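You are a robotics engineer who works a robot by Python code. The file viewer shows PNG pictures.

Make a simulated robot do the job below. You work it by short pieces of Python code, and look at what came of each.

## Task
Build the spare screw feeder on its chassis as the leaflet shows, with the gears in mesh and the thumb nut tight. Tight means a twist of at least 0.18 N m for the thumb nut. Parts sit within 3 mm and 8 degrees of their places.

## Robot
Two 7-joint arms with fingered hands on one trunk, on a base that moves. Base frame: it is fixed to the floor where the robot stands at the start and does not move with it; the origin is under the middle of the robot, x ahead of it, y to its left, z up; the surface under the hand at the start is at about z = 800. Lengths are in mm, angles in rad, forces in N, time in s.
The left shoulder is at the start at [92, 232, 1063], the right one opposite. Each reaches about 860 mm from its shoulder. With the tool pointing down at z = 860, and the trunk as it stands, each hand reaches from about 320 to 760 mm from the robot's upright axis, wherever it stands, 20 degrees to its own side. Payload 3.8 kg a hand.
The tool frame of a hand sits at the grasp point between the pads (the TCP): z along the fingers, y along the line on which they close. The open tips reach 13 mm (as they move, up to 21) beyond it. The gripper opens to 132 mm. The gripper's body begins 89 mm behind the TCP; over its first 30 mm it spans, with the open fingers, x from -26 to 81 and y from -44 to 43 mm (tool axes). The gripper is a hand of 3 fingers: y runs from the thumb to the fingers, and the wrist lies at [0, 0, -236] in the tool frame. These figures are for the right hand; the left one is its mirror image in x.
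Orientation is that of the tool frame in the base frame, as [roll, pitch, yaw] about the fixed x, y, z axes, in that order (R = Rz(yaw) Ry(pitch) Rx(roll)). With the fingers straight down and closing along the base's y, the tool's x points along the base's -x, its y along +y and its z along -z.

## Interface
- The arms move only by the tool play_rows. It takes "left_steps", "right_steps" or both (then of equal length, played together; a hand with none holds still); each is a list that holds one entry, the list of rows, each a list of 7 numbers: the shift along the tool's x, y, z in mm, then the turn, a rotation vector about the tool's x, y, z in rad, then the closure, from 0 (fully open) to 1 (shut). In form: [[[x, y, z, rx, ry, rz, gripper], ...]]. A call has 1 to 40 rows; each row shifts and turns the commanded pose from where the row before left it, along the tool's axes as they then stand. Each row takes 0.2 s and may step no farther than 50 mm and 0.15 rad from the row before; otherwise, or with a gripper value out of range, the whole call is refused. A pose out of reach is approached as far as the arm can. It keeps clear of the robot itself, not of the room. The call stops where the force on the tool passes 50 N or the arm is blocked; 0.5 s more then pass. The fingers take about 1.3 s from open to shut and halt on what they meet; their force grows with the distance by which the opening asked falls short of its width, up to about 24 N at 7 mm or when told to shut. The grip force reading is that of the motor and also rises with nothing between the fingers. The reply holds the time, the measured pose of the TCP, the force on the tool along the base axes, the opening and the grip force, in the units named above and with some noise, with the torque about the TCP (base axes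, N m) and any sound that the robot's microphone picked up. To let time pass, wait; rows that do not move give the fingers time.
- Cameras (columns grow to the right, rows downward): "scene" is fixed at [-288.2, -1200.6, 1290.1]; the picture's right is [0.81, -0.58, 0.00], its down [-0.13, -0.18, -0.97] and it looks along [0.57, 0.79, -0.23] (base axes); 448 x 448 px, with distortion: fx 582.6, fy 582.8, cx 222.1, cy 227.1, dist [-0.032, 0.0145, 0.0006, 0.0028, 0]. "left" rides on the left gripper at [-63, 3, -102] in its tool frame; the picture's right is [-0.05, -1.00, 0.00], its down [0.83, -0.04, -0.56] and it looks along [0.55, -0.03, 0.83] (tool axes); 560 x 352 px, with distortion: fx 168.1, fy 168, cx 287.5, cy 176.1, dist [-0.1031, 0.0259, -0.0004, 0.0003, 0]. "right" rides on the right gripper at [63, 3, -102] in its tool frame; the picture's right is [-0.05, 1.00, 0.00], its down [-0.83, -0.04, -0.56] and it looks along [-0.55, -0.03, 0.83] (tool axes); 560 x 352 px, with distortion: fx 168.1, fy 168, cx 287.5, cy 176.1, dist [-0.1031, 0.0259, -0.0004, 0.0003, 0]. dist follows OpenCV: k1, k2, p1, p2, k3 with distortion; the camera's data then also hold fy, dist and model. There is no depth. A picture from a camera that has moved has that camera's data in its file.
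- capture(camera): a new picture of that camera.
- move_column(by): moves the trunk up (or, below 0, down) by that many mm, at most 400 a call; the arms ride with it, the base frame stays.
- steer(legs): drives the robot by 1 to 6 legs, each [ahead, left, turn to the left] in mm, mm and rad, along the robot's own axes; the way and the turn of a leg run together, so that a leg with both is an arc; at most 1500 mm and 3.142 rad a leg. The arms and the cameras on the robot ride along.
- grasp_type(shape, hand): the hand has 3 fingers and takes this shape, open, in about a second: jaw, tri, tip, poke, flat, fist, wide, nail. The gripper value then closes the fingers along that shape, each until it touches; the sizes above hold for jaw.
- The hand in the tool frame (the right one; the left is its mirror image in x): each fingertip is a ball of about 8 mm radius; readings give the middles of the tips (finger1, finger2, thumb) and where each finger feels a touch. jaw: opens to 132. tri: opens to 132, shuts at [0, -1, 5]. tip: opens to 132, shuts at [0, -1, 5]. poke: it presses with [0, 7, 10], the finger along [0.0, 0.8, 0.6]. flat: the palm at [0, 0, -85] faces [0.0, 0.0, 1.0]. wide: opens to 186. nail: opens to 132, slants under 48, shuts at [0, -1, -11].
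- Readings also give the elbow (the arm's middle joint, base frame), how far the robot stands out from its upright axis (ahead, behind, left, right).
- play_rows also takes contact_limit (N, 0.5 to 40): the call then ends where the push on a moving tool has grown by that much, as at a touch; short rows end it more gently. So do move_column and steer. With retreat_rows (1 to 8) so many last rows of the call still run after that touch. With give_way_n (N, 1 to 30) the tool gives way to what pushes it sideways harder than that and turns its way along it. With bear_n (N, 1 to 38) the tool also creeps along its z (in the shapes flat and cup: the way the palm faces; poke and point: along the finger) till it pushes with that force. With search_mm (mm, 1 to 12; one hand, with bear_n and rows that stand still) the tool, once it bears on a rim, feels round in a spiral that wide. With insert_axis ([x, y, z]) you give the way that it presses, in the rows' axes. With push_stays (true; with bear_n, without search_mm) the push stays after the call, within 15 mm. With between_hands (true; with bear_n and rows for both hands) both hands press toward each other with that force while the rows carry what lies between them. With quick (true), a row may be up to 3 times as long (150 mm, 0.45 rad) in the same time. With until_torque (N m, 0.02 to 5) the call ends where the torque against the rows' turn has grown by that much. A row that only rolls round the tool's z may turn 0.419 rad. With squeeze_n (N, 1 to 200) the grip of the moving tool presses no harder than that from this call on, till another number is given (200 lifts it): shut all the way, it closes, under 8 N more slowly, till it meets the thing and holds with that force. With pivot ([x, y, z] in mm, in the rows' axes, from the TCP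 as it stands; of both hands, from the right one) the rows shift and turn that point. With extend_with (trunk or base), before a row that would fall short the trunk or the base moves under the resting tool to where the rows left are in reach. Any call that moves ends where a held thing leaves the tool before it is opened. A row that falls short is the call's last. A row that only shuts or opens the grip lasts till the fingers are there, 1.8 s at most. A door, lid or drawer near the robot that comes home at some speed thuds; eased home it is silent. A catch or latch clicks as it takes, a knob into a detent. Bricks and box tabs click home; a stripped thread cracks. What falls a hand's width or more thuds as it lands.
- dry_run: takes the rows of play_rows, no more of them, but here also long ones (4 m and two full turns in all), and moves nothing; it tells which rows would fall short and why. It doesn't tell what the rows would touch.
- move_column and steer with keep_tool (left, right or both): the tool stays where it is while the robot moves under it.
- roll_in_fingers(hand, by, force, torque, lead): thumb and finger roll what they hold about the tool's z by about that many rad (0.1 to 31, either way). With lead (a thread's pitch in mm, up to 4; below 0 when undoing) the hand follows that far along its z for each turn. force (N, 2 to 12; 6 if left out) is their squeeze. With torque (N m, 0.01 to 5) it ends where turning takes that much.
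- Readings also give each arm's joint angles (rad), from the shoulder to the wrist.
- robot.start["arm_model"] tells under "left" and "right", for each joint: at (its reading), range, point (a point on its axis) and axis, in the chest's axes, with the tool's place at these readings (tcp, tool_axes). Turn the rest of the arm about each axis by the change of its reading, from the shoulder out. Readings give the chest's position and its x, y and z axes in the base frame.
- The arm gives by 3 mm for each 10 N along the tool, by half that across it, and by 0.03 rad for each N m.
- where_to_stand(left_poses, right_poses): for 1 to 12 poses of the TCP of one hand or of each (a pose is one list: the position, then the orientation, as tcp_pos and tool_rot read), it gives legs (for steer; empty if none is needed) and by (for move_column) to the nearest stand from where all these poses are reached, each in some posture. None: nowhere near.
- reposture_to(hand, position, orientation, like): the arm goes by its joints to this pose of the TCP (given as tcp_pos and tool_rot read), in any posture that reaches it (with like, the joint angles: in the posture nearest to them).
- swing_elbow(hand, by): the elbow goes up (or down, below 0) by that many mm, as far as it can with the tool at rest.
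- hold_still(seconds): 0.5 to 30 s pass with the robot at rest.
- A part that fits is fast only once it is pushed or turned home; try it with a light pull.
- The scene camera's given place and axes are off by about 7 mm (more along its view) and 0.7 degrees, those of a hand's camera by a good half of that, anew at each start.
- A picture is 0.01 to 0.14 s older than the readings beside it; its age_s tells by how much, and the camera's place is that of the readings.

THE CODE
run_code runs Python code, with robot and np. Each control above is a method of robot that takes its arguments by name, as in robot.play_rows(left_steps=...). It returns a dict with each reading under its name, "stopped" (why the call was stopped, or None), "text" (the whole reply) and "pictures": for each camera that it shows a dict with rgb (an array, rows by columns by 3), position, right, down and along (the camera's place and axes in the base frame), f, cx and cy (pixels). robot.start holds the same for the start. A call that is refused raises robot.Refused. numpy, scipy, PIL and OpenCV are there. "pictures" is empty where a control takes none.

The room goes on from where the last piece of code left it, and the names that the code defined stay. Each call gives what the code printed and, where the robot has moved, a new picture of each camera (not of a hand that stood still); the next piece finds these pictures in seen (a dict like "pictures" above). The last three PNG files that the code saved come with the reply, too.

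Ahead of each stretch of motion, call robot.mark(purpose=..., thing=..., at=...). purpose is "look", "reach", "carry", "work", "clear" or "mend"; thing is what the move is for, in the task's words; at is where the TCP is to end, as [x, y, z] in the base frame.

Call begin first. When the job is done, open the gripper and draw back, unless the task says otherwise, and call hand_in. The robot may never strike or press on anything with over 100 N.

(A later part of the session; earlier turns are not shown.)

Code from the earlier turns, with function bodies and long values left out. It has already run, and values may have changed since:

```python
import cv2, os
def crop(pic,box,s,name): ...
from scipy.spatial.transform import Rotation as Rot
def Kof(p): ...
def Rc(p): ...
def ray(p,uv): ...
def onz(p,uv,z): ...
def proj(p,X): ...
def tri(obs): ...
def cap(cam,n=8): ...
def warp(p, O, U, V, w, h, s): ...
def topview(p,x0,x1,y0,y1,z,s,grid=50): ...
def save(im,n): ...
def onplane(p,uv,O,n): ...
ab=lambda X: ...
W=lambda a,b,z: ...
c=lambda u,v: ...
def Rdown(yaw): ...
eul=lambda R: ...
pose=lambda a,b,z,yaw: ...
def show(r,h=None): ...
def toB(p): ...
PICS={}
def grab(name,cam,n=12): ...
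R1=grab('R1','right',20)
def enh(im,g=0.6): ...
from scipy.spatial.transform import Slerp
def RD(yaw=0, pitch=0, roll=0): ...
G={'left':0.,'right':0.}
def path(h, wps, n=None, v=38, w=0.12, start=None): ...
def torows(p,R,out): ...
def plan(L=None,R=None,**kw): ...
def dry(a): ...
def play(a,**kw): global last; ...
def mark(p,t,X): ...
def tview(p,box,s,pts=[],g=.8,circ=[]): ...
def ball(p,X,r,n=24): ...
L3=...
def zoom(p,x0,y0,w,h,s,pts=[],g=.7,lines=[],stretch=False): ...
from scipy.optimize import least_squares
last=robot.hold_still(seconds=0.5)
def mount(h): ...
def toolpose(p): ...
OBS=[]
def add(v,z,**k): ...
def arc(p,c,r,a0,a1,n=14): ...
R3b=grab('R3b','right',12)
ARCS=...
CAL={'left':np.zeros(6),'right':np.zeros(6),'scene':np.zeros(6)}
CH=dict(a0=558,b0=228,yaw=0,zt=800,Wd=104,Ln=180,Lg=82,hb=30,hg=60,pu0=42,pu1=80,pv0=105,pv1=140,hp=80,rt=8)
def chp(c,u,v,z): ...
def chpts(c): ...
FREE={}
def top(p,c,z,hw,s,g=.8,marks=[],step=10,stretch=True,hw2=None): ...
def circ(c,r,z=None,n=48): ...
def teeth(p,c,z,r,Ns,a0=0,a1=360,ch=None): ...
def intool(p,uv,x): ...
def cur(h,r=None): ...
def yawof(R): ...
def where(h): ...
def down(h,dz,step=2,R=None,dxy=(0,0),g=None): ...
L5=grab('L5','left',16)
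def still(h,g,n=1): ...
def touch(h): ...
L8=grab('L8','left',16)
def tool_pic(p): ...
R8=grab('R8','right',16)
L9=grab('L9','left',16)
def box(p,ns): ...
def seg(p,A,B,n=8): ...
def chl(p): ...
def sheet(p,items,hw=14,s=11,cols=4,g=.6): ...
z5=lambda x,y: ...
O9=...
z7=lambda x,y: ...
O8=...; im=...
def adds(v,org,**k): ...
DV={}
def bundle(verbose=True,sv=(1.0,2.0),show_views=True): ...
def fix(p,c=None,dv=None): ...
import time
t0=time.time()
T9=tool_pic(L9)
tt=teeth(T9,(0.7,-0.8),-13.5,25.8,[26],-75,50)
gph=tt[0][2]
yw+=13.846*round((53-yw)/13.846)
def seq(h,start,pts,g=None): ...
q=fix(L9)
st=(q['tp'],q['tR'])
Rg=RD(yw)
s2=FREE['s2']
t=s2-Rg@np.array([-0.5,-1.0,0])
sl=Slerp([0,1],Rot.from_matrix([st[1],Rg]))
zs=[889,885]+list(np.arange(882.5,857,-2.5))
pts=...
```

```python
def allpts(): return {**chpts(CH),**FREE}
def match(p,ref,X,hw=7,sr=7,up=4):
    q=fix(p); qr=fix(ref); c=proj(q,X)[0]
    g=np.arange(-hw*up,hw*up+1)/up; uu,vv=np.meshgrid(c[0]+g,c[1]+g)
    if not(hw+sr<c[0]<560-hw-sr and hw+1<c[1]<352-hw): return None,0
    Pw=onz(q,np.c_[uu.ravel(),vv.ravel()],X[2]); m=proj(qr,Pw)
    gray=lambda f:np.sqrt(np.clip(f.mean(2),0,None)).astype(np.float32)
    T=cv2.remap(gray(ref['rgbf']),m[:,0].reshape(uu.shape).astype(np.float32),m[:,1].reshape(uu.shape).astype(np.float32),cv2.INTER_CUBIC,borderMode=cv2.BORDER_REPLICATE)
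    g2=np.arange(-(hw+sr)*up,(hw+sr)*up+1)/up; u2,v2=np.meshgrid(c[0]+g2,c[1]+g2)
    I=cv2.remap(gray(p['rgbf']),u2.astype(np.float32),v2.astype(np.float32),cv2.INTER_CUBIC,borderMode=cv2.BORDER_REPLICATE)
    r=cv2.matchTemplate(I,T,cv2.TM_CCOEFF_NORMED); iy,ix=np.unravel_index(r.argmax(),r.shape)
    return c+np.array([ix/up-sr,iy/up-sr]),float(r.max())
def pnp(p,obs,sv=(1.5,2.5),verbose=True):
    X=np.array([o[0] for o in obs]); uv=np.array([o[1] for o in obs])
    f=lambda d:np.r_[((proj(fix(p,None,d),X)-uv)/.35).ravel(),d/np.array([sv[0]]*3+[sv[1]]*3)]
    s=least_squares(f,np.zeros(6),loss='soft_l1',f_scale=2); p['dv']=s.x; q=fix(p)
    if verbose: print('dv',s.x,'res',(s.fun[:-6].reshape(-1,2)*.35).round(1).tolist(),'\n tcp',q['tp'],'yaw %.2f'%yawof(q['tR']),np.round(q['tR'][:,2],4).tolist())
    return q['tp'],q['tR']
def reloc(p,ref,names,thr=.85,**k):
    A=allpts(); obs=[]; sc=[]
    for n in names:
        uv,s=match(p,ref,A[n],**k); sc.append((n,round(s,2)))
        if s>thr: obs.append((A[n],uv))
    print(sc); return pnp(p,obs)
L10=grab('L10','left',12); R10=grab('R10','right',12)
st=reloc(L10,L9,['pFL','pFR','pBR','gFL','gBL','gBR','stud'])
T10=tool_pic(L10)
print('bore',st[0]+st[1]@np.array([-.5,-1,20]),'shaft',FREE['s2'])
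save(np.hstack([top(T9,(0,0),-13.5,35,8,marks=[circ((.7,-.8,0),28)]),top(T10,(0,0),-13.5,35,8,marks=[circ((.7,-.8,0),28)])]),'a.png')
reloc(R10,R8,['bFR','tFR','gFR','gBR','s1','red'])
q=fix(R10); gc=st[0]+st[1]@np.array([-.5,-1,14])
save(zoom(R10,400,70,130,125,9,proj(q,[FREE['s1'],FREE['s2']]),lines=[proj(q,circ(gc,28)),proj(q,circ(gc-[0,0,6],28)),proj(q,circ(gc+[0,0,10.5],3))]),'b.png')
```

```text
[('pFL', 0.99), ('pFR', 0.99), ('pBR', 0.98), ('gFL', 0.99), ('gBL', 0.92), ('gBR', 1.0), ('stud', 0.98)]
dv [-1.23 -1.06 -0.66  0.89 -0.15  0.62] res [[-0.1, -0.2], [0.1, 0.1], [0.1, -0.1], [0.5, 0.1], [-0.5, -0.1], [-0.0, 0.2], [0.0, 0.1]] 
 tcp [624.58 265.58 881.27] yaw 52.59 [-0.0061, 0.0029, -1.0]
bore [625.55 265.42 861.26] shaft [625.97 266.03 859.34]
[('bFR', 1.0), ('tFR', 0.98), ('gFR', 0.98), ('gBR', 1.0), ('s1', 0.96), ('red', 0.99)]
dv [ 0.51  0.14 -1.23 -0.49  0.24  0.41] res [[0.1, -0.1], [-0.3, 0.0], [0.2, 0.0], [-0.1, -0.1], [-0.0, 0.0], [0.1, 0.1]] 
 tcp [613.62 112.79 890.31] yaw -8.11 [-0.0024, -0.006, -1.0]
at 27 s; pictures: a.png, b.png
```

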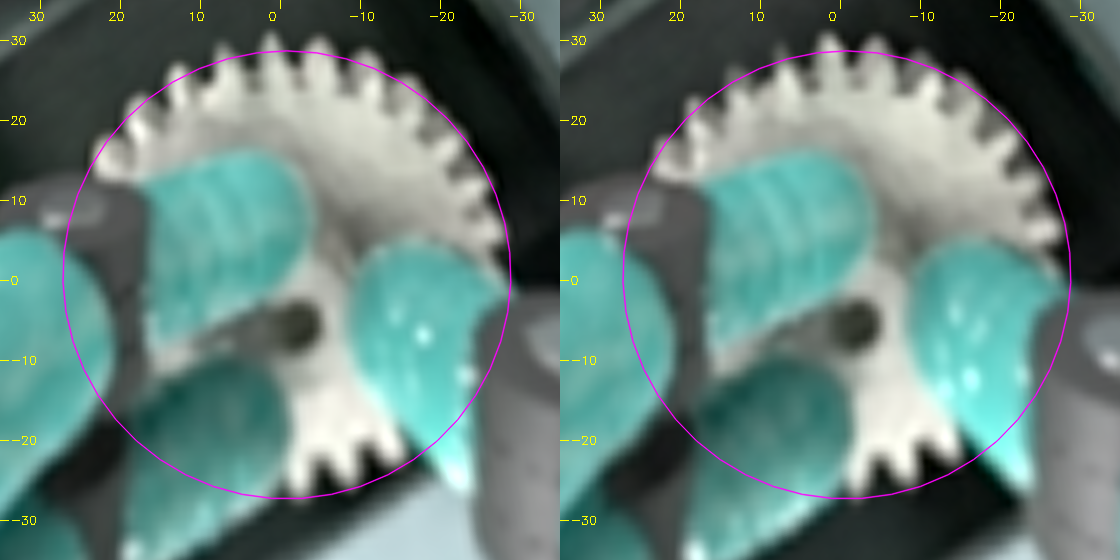

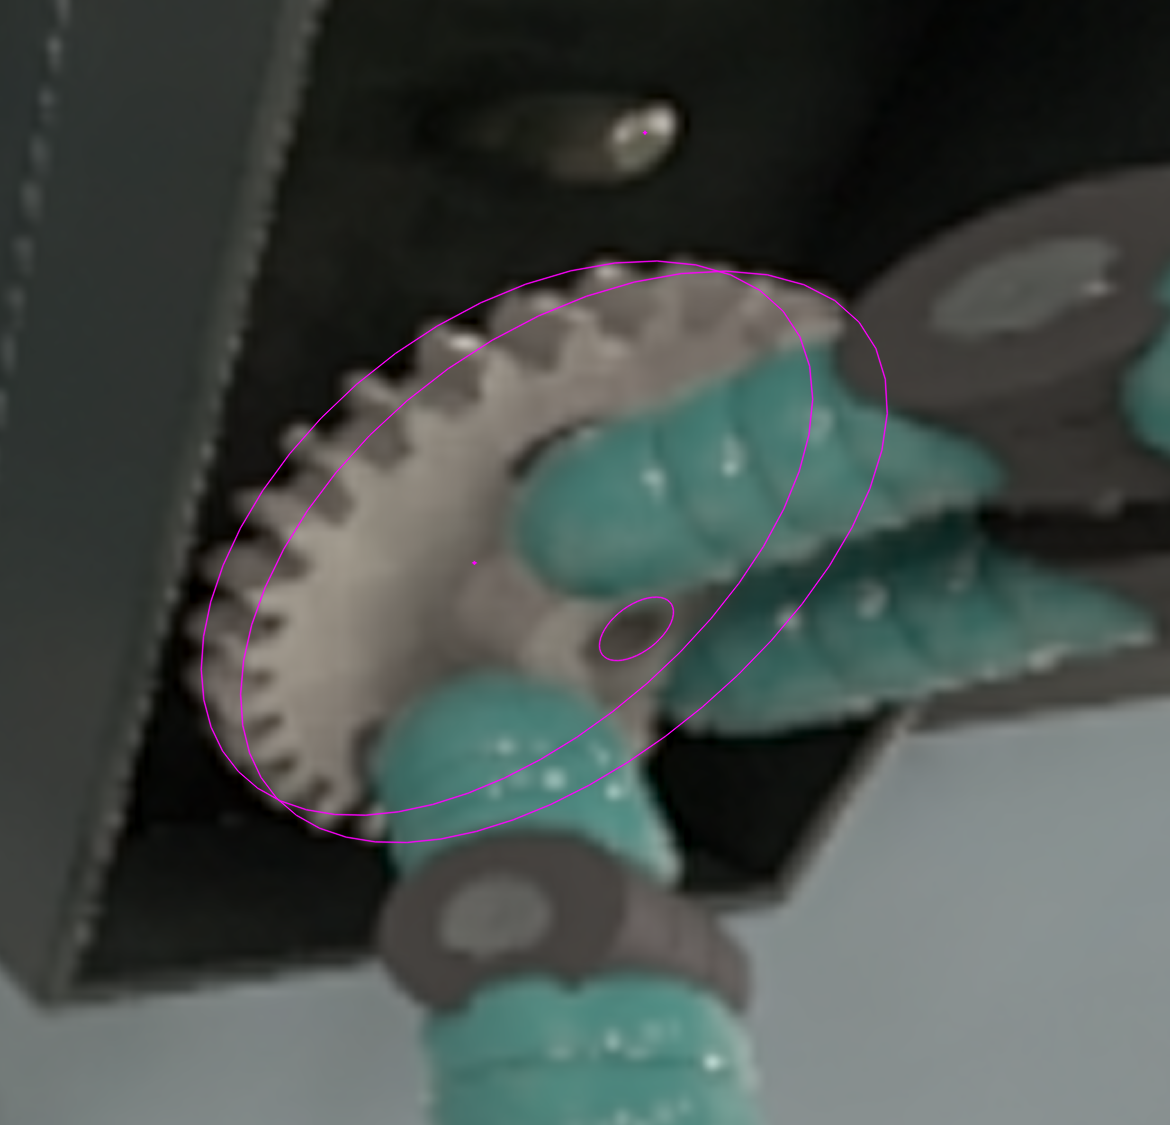

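```python
def shift(h,st,d,g=None): return {h:[[float(x) for x in st[1].T@np.array(d,float)]+[0,0,0,G[h] if g is None else g]]}
mark('work','white gear',(625,266.2,859))
play(shift('left',st,(0.45,0.65,0)))
play(still('left',1,3),bear_n=8,search_mm=3); where('left'); touch('left')
```

```text
stopped: None
left ab [627.22 265.64 882.3 ] F [ 0.62 -0.35  1.1 ] T [0.007, 0.012, -0.02] w 6.6 gf 11.8 q [2.29, 0.58, -1.44, 1.67, -1.32, 1.48, 0.92]
['clock: 27.5', "left joints allow a turn about the tool's z of: [3.84, -2.618]"]
stopped: None
left ab [625.5  266.19 861.6 ] F [0.33 1.03 9.4 ] T [-0.082, -0.116, 0.0] w 7.6 gf 12.2 q [2.25, 0.58, -1.44, 1.7, -1.37, 1.46, 0.93]
['clock: 46.3', "left joints allow a turn about the tool's z of: [3.84, -2.094]", 'the left tool went since the first touch: [-0.5, 1.4, 0.0]']
left tcp [624.44 268.08 860.7 ] yaw 52.57 z axis [0.0008, -0.0024, -1.0] tips [[-11.7, 4.0, 4.0], [12.3, 5.7, 4.0], [0.6, -15.0, 2.9]]
['left_touch: [[-7.3, 0.8, 4.0], [7.3, 2.2, 3.8], [-0.5, -13.1, 8.3]]']
at 46 s; pictures: scene, right, left
```

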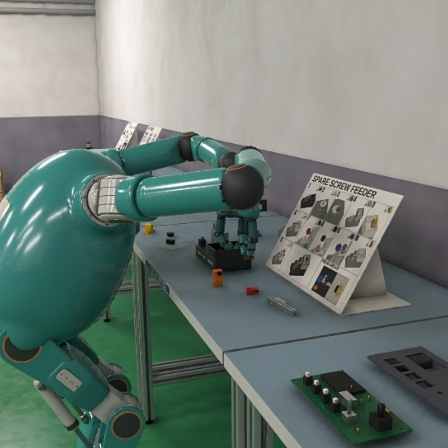

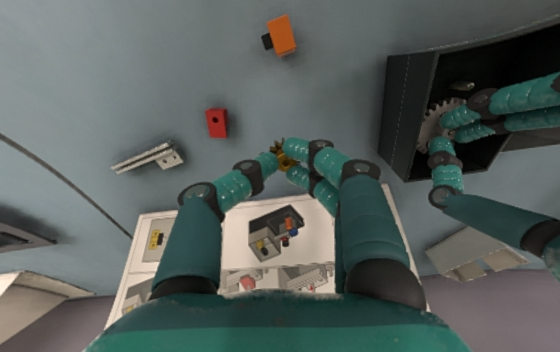

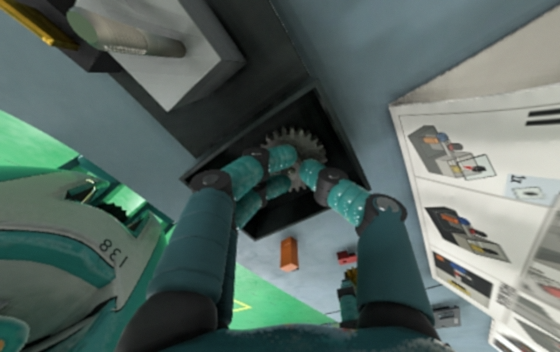

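```python
print(last['right_fingertips'],last['right_grip_width'],last['right_grasp_force']); touch('right')
L11=grab('L11','left',12); R11=grab('R11','right',16)
st=reloc(L11,L9,['pFL','pFR','pBR','gFL','gBL','gBR']); reloc(R11,R8,['bFR','tFR','gFR','gBR','s1','red'])
q=fix(R11); gc=np.array([*FREE['s2'][:2],845.5])
save(zoom(R11,400,70,110,100,10,proj(q,[FREE['s1'],FREE['s2']]),lines=[proj(q,circ(gc,28)),proj(q,circ(gc-[0,0,6],28))]),'a.png')
save(np.hstack([zoom(R8,245,120,85,85,8),zoom(R11,245,120,85,85,8)]),'b.png')
save(top(L11,gc,845.5,40,9,marks=[circ(gc,28)]),'c.png')
```

```text
[[11.7, 9.1, 5.1], [-12.3, 9.9, 4.7], [-0.2, -10.7, 3.6]] 5.4 12.2
['right_touch: [[7.6, 6.7, 4.7], [-7.3, 7.3, 5.5], [-0.6, -5.0, 3.7]]']
[('pFL', 0.91), ('pFR', 0.99), ('pBR', 0.99), ('gFL', 0.98), ('gBL', 0.87), ('gBR', 0.88)]
dv [ -0.2   -0.87   1.26 -11.54  -2.14  -6.53] res [[0.5, -2.6], [-0.1, 0.7], [-0.5, -0.0], [0.4, -0.1], [-0.5, 0.4], [0.4, 0.4]] 
 tcp [624.24 267.21 861.95] yaw 52.19 [0.0029, -0.014, -0.9999]
[('bFR', 1.0), ('tFR', 0.98), ('gFR', 0.98), ('gBR', 0.99), ('s1', 0.91), ('red', 0.99)]
dv [-0.58  0.37  0.29  0.38  0.84 -0.15] res [[-0.2, 0.1], [0.3, 0.0], [-0.1, 0.0], [-0.4, -0.1], [0.2, -0.1], [0.0, 0.1]] 
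 tcp [613.31 113.06 890.76] yaw -8.14 [-0.0011, -0.0063, -1.0]
at 46 s; pictures: a.png, b.png, c.png
```

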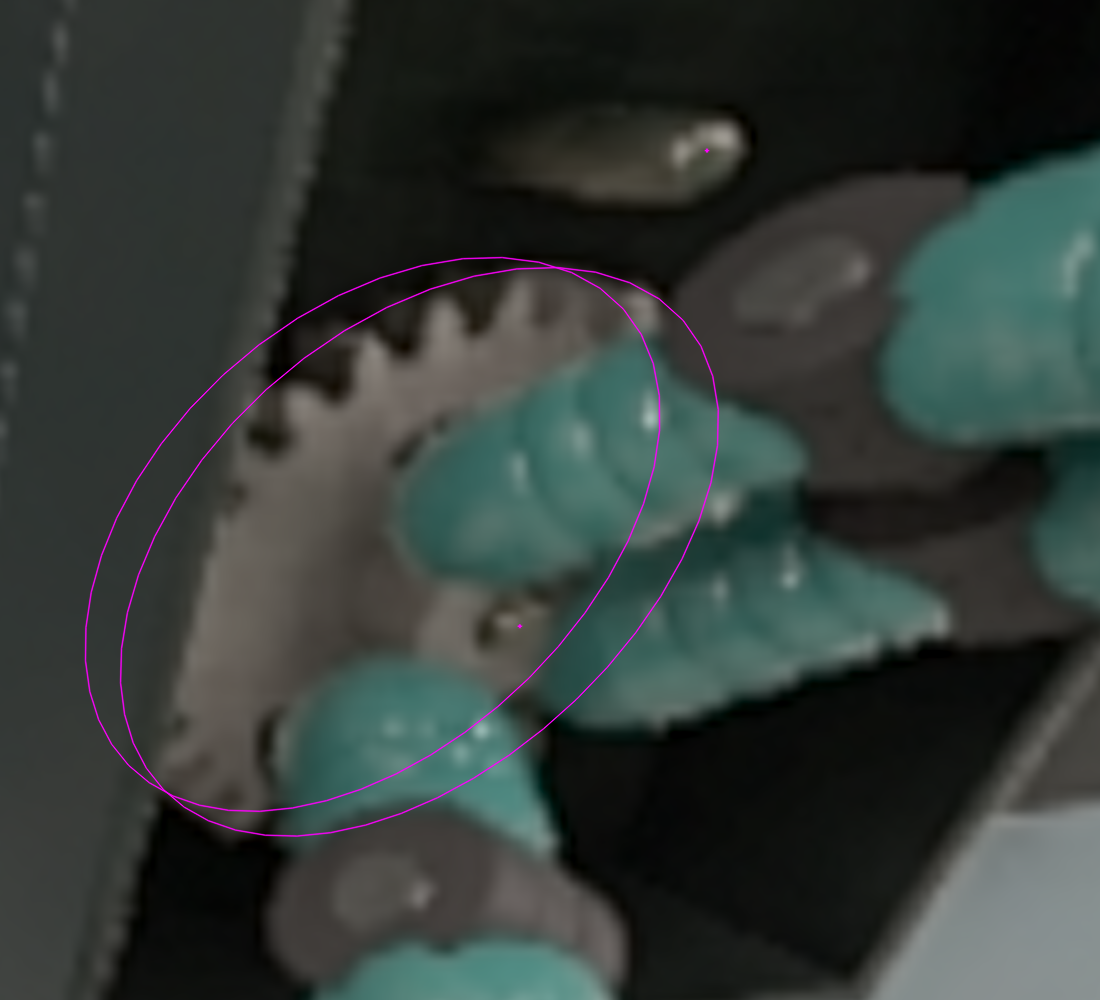

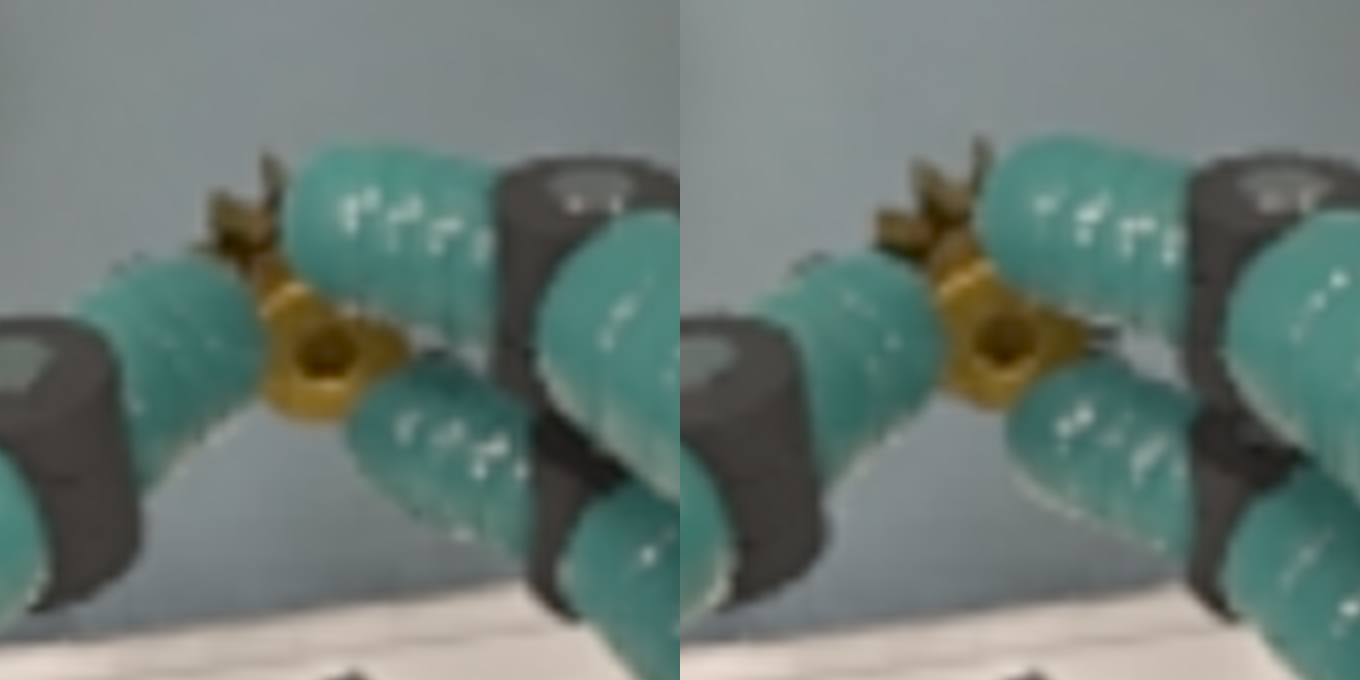

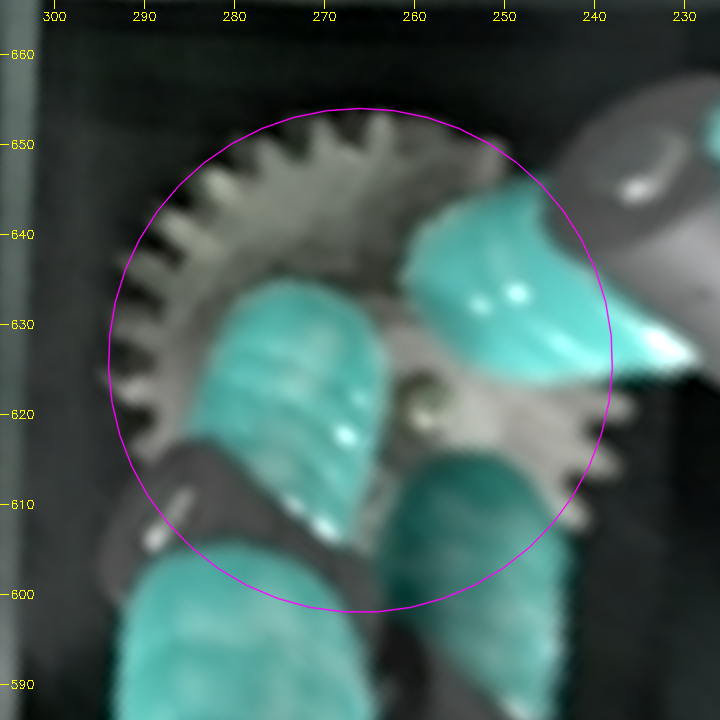

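```python
save(np.vstack([zoom(L8,325,0,235,105,5),zoom(L5,325,0,235,135,5)]),'a.png')
save(np.vstack([zoom(R3b,410,230,120,75,9),zoom(R1,315,185,120,70,9)]),'b.png')
```

```text
at 46 s; pictures: a.png, b.png
```

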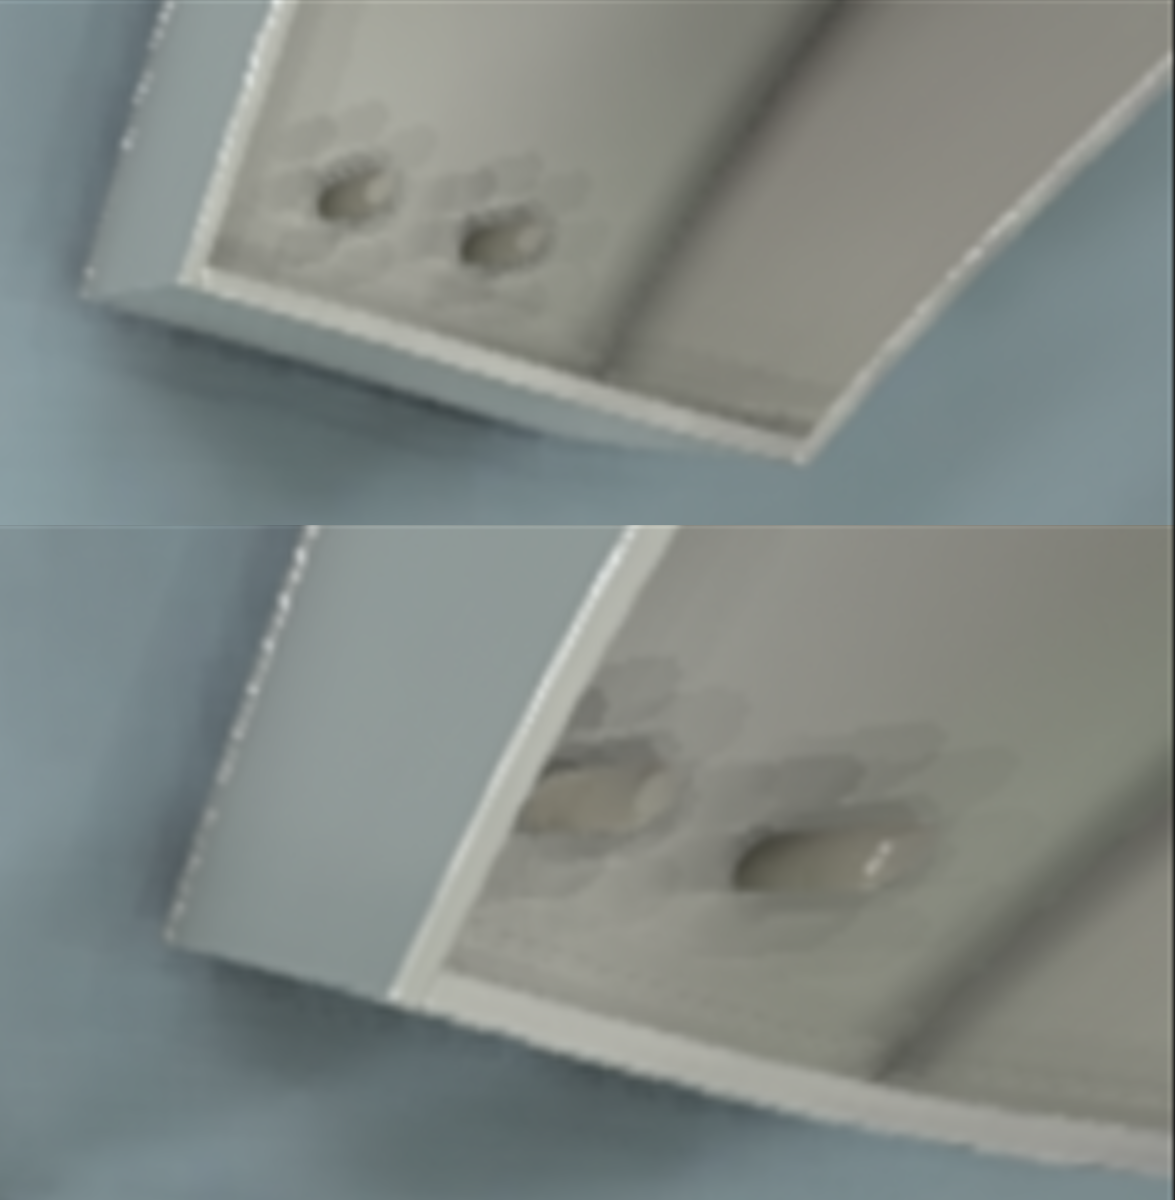

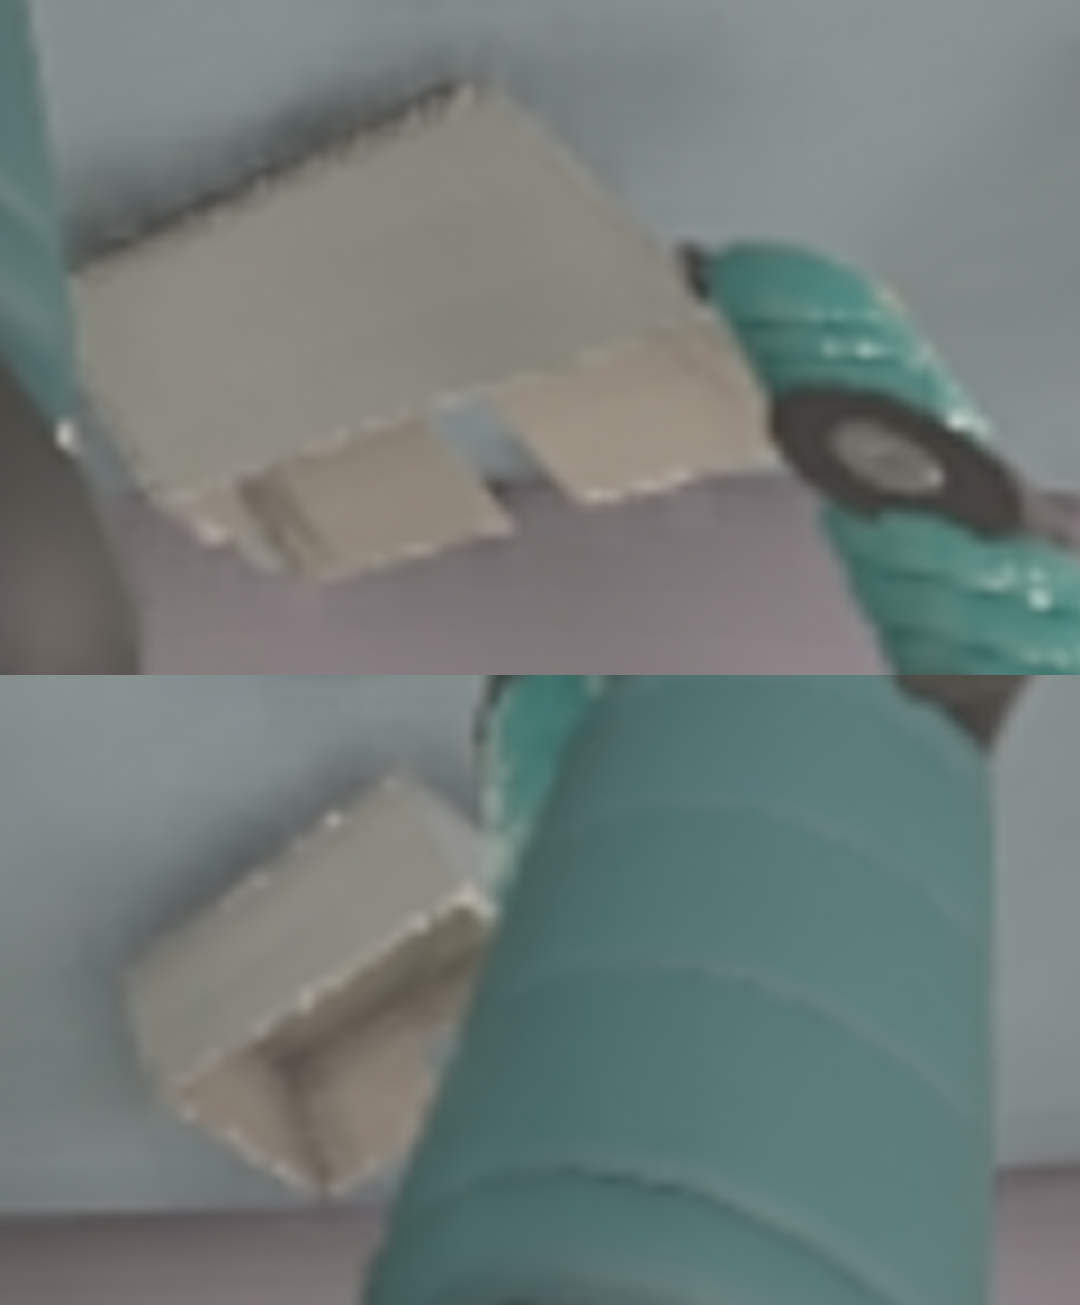

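```python
def Z(p,z,x,y): return (fix(p),np.array([z[0]+x/z[2],z[1]+y/z[2]]))
a5=(325,0,5);a6=(325,0,6);r1=(315,185,9);r3=(410,230,9)
HA=tri([Z(L8,a5,180,283),Z(L5,a5,386,472),Z(L3,a6,180,263),Z(R1,r1,468,213)]); print('A top',HA)
HAb=tri([Z(L8,a5,80,298),Z(L5,a5,165,417),Z(L3,a6,65,303),Z(R1,r1,397,93),Z(R3b,r3,478,78)]); print('A bot',HAb)
HB=tri([Z(L8,a5,803,465),Z(L3,a6,1080,402),Z(R1,r1,170,423),Z(R3b,r3,145,495)]); print('B top',HB)
HC=tri([Z(R1,r1,328,520),Z(R3b,r3,320,582)]); print('C top',HC)
print(tri([Z(L8,a5,378,190),Z(L3,a6,440,112),Z(L5,a5,655,270)]),tri([Z(L8,a5,530,238),Z(L3,a6,655,148),Z(L5,a5,895,337)]))
u=HB[0]-HA[0]; print(np.linalg.norm(u),np.degrees(np.arctan2(u[1],u[0])))
hy=np.degrees(np.arctan2(u[1],u[0])); u/=np.linalg.norm(u); vv=np.array([-u[1],u[0],0]); hc=(HA[0]+HB[0])/2+vv*41.9; print(hc)
for yw,pt in [(hy+90,0),(hy+90,6),(hy-90,0)]:
    a=plan(L=[((625,266,900),None,.86),((hc[0],hc[1],905),RD(yw,pt),0),((hc[0],hc[1],845),RD(yw,pt),0)]); print(yw,pt); dry(a)
```

```text
A top (array([852.79, 435.05, 853.15]), [0.8187375012805629, 0.7686298628290611, 1.1364683820880284, 0.5938099134641223])
A bot (array([853.72, 434.29, 801.57]), [0.11568712855220857, 0.7979567802499345, 0.2858548407580944, 0.19781568941915906, 0.296049761004283])
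B top (array([933.25, 361.84, 852.71]), [3.023227279117313, 1.9562771013475937, 1.6577185028403627, 2.2640993021520415])
C top (array([981.94, 422.19, 854.61]), [0.5264512685961582, 0.6909903001605009])
(array([898.73, 426.  , 820.98]), [0.3284677870495506, 0.5884023625835282, 0.5271787885891238]) (array([920.07, 405.88, 821.54]), [0.7049458425375473, 0.5890875283519597, 0.534211083786373])
108.77947955884751 -42.30024091086946
[921.22 429.43 852.93]
47.69975908913054 0
dry: 15 rows; left hand would fall short: row 10, 11, 12 (row 10: the arm is stretched; short by 6.0 mm and 0.0 rad; no clear posture reaches the last pose from here; it does with the base 100.0 mm ahead and 0.0 to the left; it does with the tool turned by [-0.436, -0.279, 0.0] rad about the base axes; with extend_with the robot looks for a place from which the rows are in reach)
left fingertips at the last pose, as now bent (base frame): [[1011.0, 173.0, 837.0], [990.0, 162.0, 837.0], [1011.0, 150.0, 838.0]]
47.69975908913054 6
dry: 15 rows; left hand would fall short: row 11, 12 (row 11: the arm is stretched; short by 5.0 mm and 0.0 rad; the last pose is in reach with the trunk moved by -50.0 mm; with extend_with the robot looks for a place from which the rows are in reach)
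left fingertips at the last pose, as now bent (base frame): [[1012.0, 173.0, 837.0], [990.0, 162.0, 835.0], [1011.0, 151.0, 839.0]]
-132.30024091086946 0
dry: 30 rows; left hand would fall short: row 22, 23, 24, 25, 26, 27 (row 22: the arm is stretched; short by 8.0 mm and 0.052 rad; no clear posture reaches the last pose from here; it does with the base 100.0 mm ahead and 0.0 to the left; it does with the tool turned by [-0.122, -0.506, 0.0] rad about the base axes; with extend_with the robot looks for a place from which the rows are in reach)
left fingertips at the last pose, as now bent (base frame): [[995.0, 154.0, 836.0], [1016.0, 165.0, 836.0], [995.0, 176.0, 837.0]]
at 46 s; pictures: scene
```

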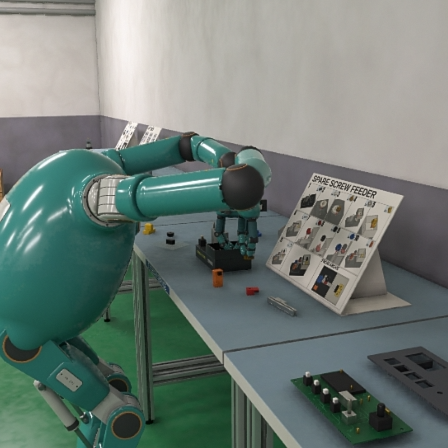

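```python
def RT(yaw,tilt): return Rot.from_euler('z',np.radians(yaw)).as_matrix()@RD(0,tilt)
hc=np.array([920.5,429.5,0]); hu=np.array([np.cos(np.radians(-42)),np.sin(np.radians(-42)),0])
for tilt in [12,16,20]:
    R_=RT(-42,tilt); g=hc+[0,0,841]; up=g-R_[:,2]*55
    a=plan(L=[((625,266,905),None,.86),(up,R_,.15),(g,R_,.15)]); print(tilt,up); dry(a)
```

```text
12 [912.   437.15 894.8 ]
dry: 18 rows; every row is in reach
left fingertips at the last pose, as now bent (base frame): [[1012.0, 155.0, 835.0], [1002.0, 176.0, 830.0], [990.0, 155.0, 834.0]]
16 [909.23 439.64 893.87]
dry: 18 rows; every row is in reach
left fingertips at the last pose, as now bent (base frame): [[1012.0, 155.0, 836.0], [1002.0, 176.0, 829.0], [990.0, 155.0, 834.0]]
20 [906.52 442.09 892.68]
dry: 18 rows; every row is in reach
left fingertips at the last pose, as now bent (base frame): [[1013.0, 155.0, 837.0], [1002.0, 175.0, 829.0], [990.0, 155.0, 834.0]]
at 46 s; pictures: scene
```

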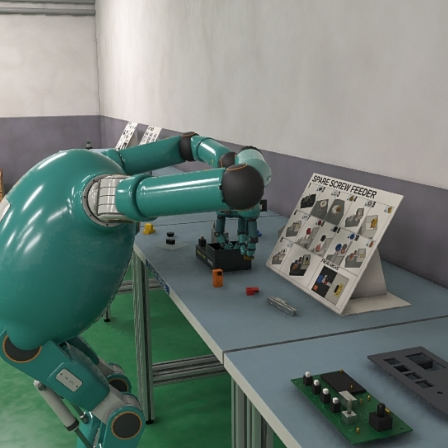

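```python
def pad(a,h,n0,n):
    g=G[h]; r=[[0,0,0,0,0,0,g]]*n0+a
    return r+[[0,0,0,0,0,0,r[-1][6]]]*(n-len(r))
mark('clear','white gear',(625,266,905))
play({'left':[[0,0,-1.5,0,0,0,.87]]+[[0,0,0,0,0,0,.87]]})
pl,Rl=cur('left'); RH=RT(-42,15); gH=hc+[0,0,841]; upH=gH-RH[:,2]*58
lrows=path('left',[((pl[0],pl[1],900),Rl,.87),((720,310,925),RD(25,4),.7),(upH,RH,.15)],v=40)
q=fix(R11); stR=(q['tp'],q['tR']); RP=RD(-10); s1=FREE['s1']; t=s1-RP@np.array([0,3.3,0])
rrows=path('right',[((600,200,899),RD(-9),1),((t[0],t[1],895),RP,1)],v=30,start=stR)
n=max(len(lrows),len(rrows)+8); print(len(lrows),len(rrows))
a={'left':pad(lrows,'left',0,n),'right':pad(rrows,'right',8,n)}
r=dry(a)
if 'every row is in reach' in r['text']:
    mark('carry','brass pinion',(t[0],t[1],895)); play(a); where('left'); where('right'); touch('right'); print(t)
    L12=grab('L12','left',12); R12=grab('R12','right',20)
    save(zoom(R12,170,50,260,200,5.5,proj(fix(R12),[FREE[n] for n in ['s1','s2','stud','dow','post']]),lines=chl(R12)),'a.png')
```

```text
stopped: None
left ab [624.92 268.63 860.8 ] F [0.44 0.64 4.5 ] T [-0.018, -0.047, -0.01] w 14.2 gf 0.1 q [2.25, 0.58, -1.44, 1.7, -1.37, 1.46, 0.93]
['clock: 47.1', "left joints allow a turn about the tool's z of: [3.84, -2.094]"]
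17 7
dry: 17 rows; every row is in reach
left fingertips at the last pose, as now bent (base frame): [[1007.0, 169.0, 895.0], [996.0, 190.0, 889.0], [979.0, 166.0, 893.0]]
right fingertips at the last pose, as now bent (base frame): [[629.0, 108.0, 890.0], [651.0, 98.0, 890.0], [631.0, 85.0, 891.0]]
stopped: None
left ab [909.05 439.28 895.7 ] F [ 0.78 -0.92  0.1 ] T [-0.019, -0.005, 0.01] w 111.0 gf 0.1 q [2.12, 0.72, -1.31, 0.85, -1.46, 1.41, -1.72]
right ab [587.18 263.21 896.3 ] F [ 0.2  -0.36 -0.8 ] T [-0.005, 0.019, 0.0] w 5.5 gf 12.0 q [2.06, 0.98, -1.16, 2.14, 1.78, -1.66, 0.25]
['clock: 51.1', "left joints allow a turn about the tool's z of: [1.222, -4.712]", "right joints allow a turn about the tool's z of: [2.793, -3.142]"]
left tcp [909.36 441.29 894.84] yaw -42.05 z axis [0.1944, -0.1724, -0.9657] tips [[-11.5, 64.1, 5.5], [11.7, 63.7, 4.3], [-0.3, -65.5, 4.1]]
right tcp [585.74 263.33 894.71] yaw -10.14 z axis [-0.0045, 0.0011, -1.0] tips [[11.7, 9.1, 5.1], [-12.3, 9.9, 4.7], [-0.2, -10.7, 3.6]]
['right_touch: [[5.8, 5.2, 5.3], [-6.9, 7.2, 4.3], [0.6, -4.9, 4.2]]']
[586.85 263.77 859.72]
at 51 s; pictures: scene, right, left, a.png
```

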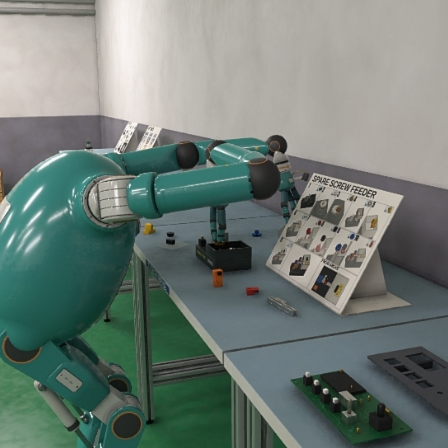

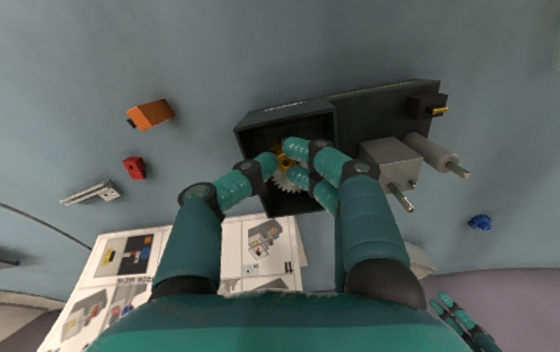

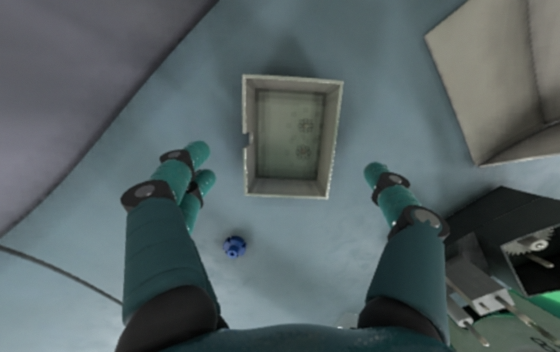

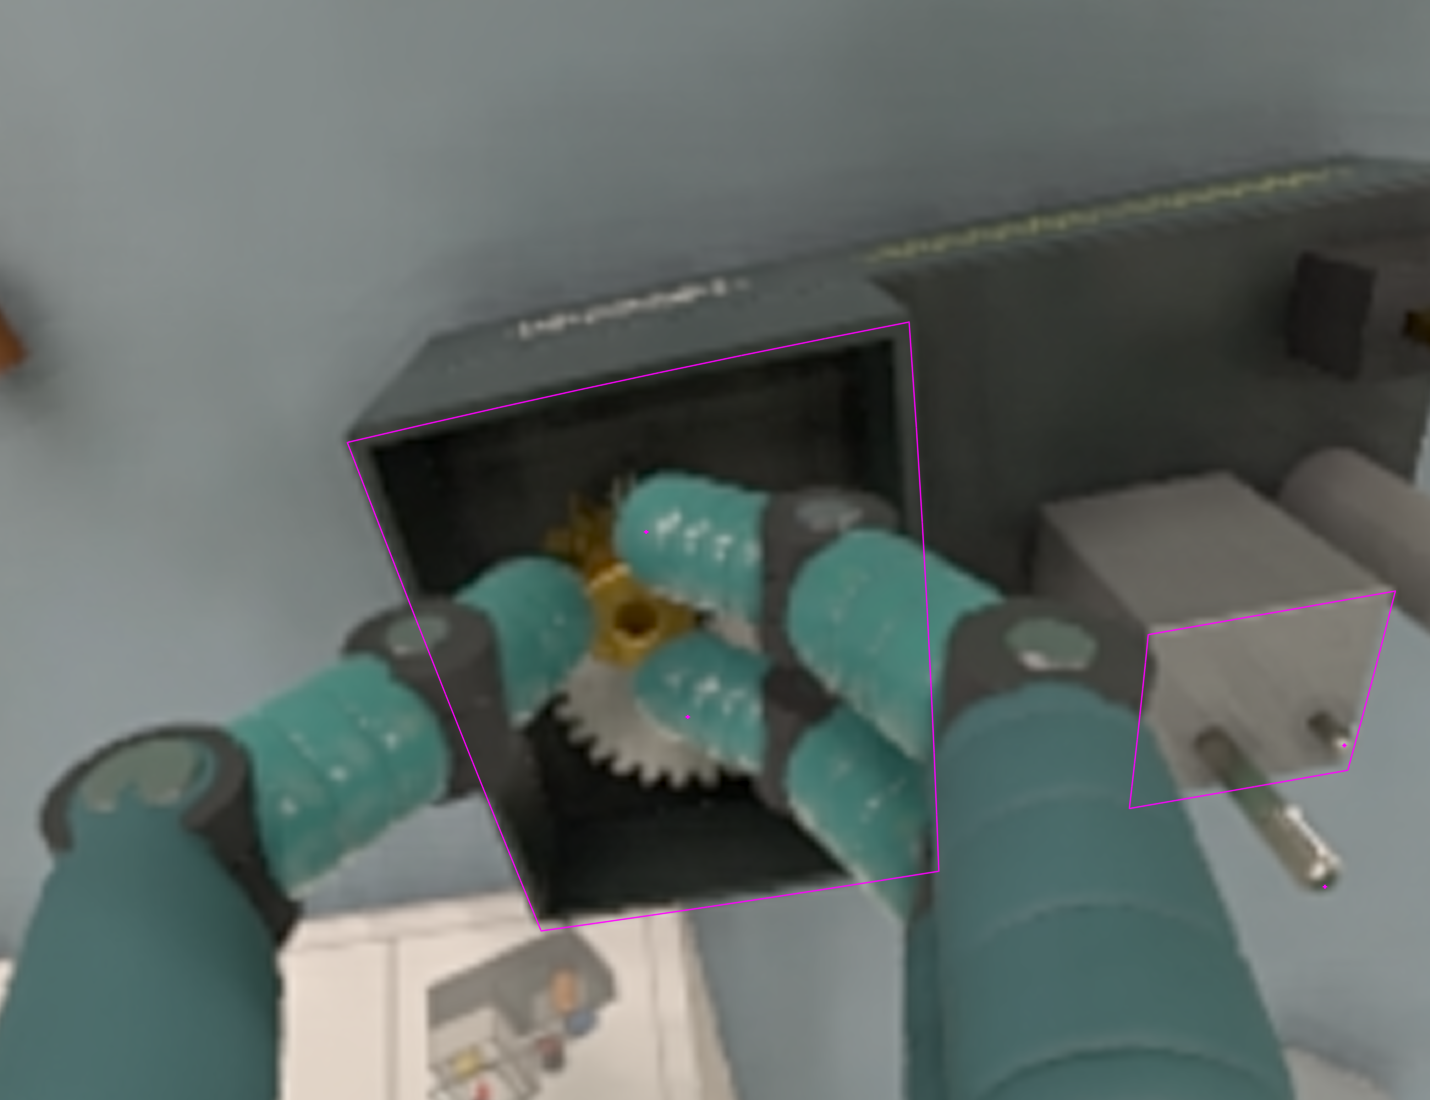

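```python
A=allpts()
def pred(p,ns): 
    A=allpts(); q=fix(p); return {n:proj(q,A[n])[0] for n in ns}
im,O12=sheet(R12,pred(R12,['gFR','gFL','gBR','bFR','tFL','bFL','pFL','pBL','stud','dow','post','red'])); save(im,'a.png')
TP=tool_pic(R11); TP2=tool_pic(R12)
save(np.hstack([top(TP,(0,3),-14,20,14,marks=[circ((0,3.3,0),14)],step=5),top(TP,(0,3),-21,20,14,marks=[circ((0,3.3,0),14)],step=5),top(TP2,(0,3),-3,20,14,marks=[circ((0,3.3,0),8.3)],step=5)]),'b.png')
save(zoom(L12,435,175,125,177,6,proj(fix(L12),[FREE[n] for n in ['s1','s2','stud','dow','post']]),lines=chl(L12)),'c.png')
```

```text
at 51 s; pictures: a.png, b.png, c.png
```

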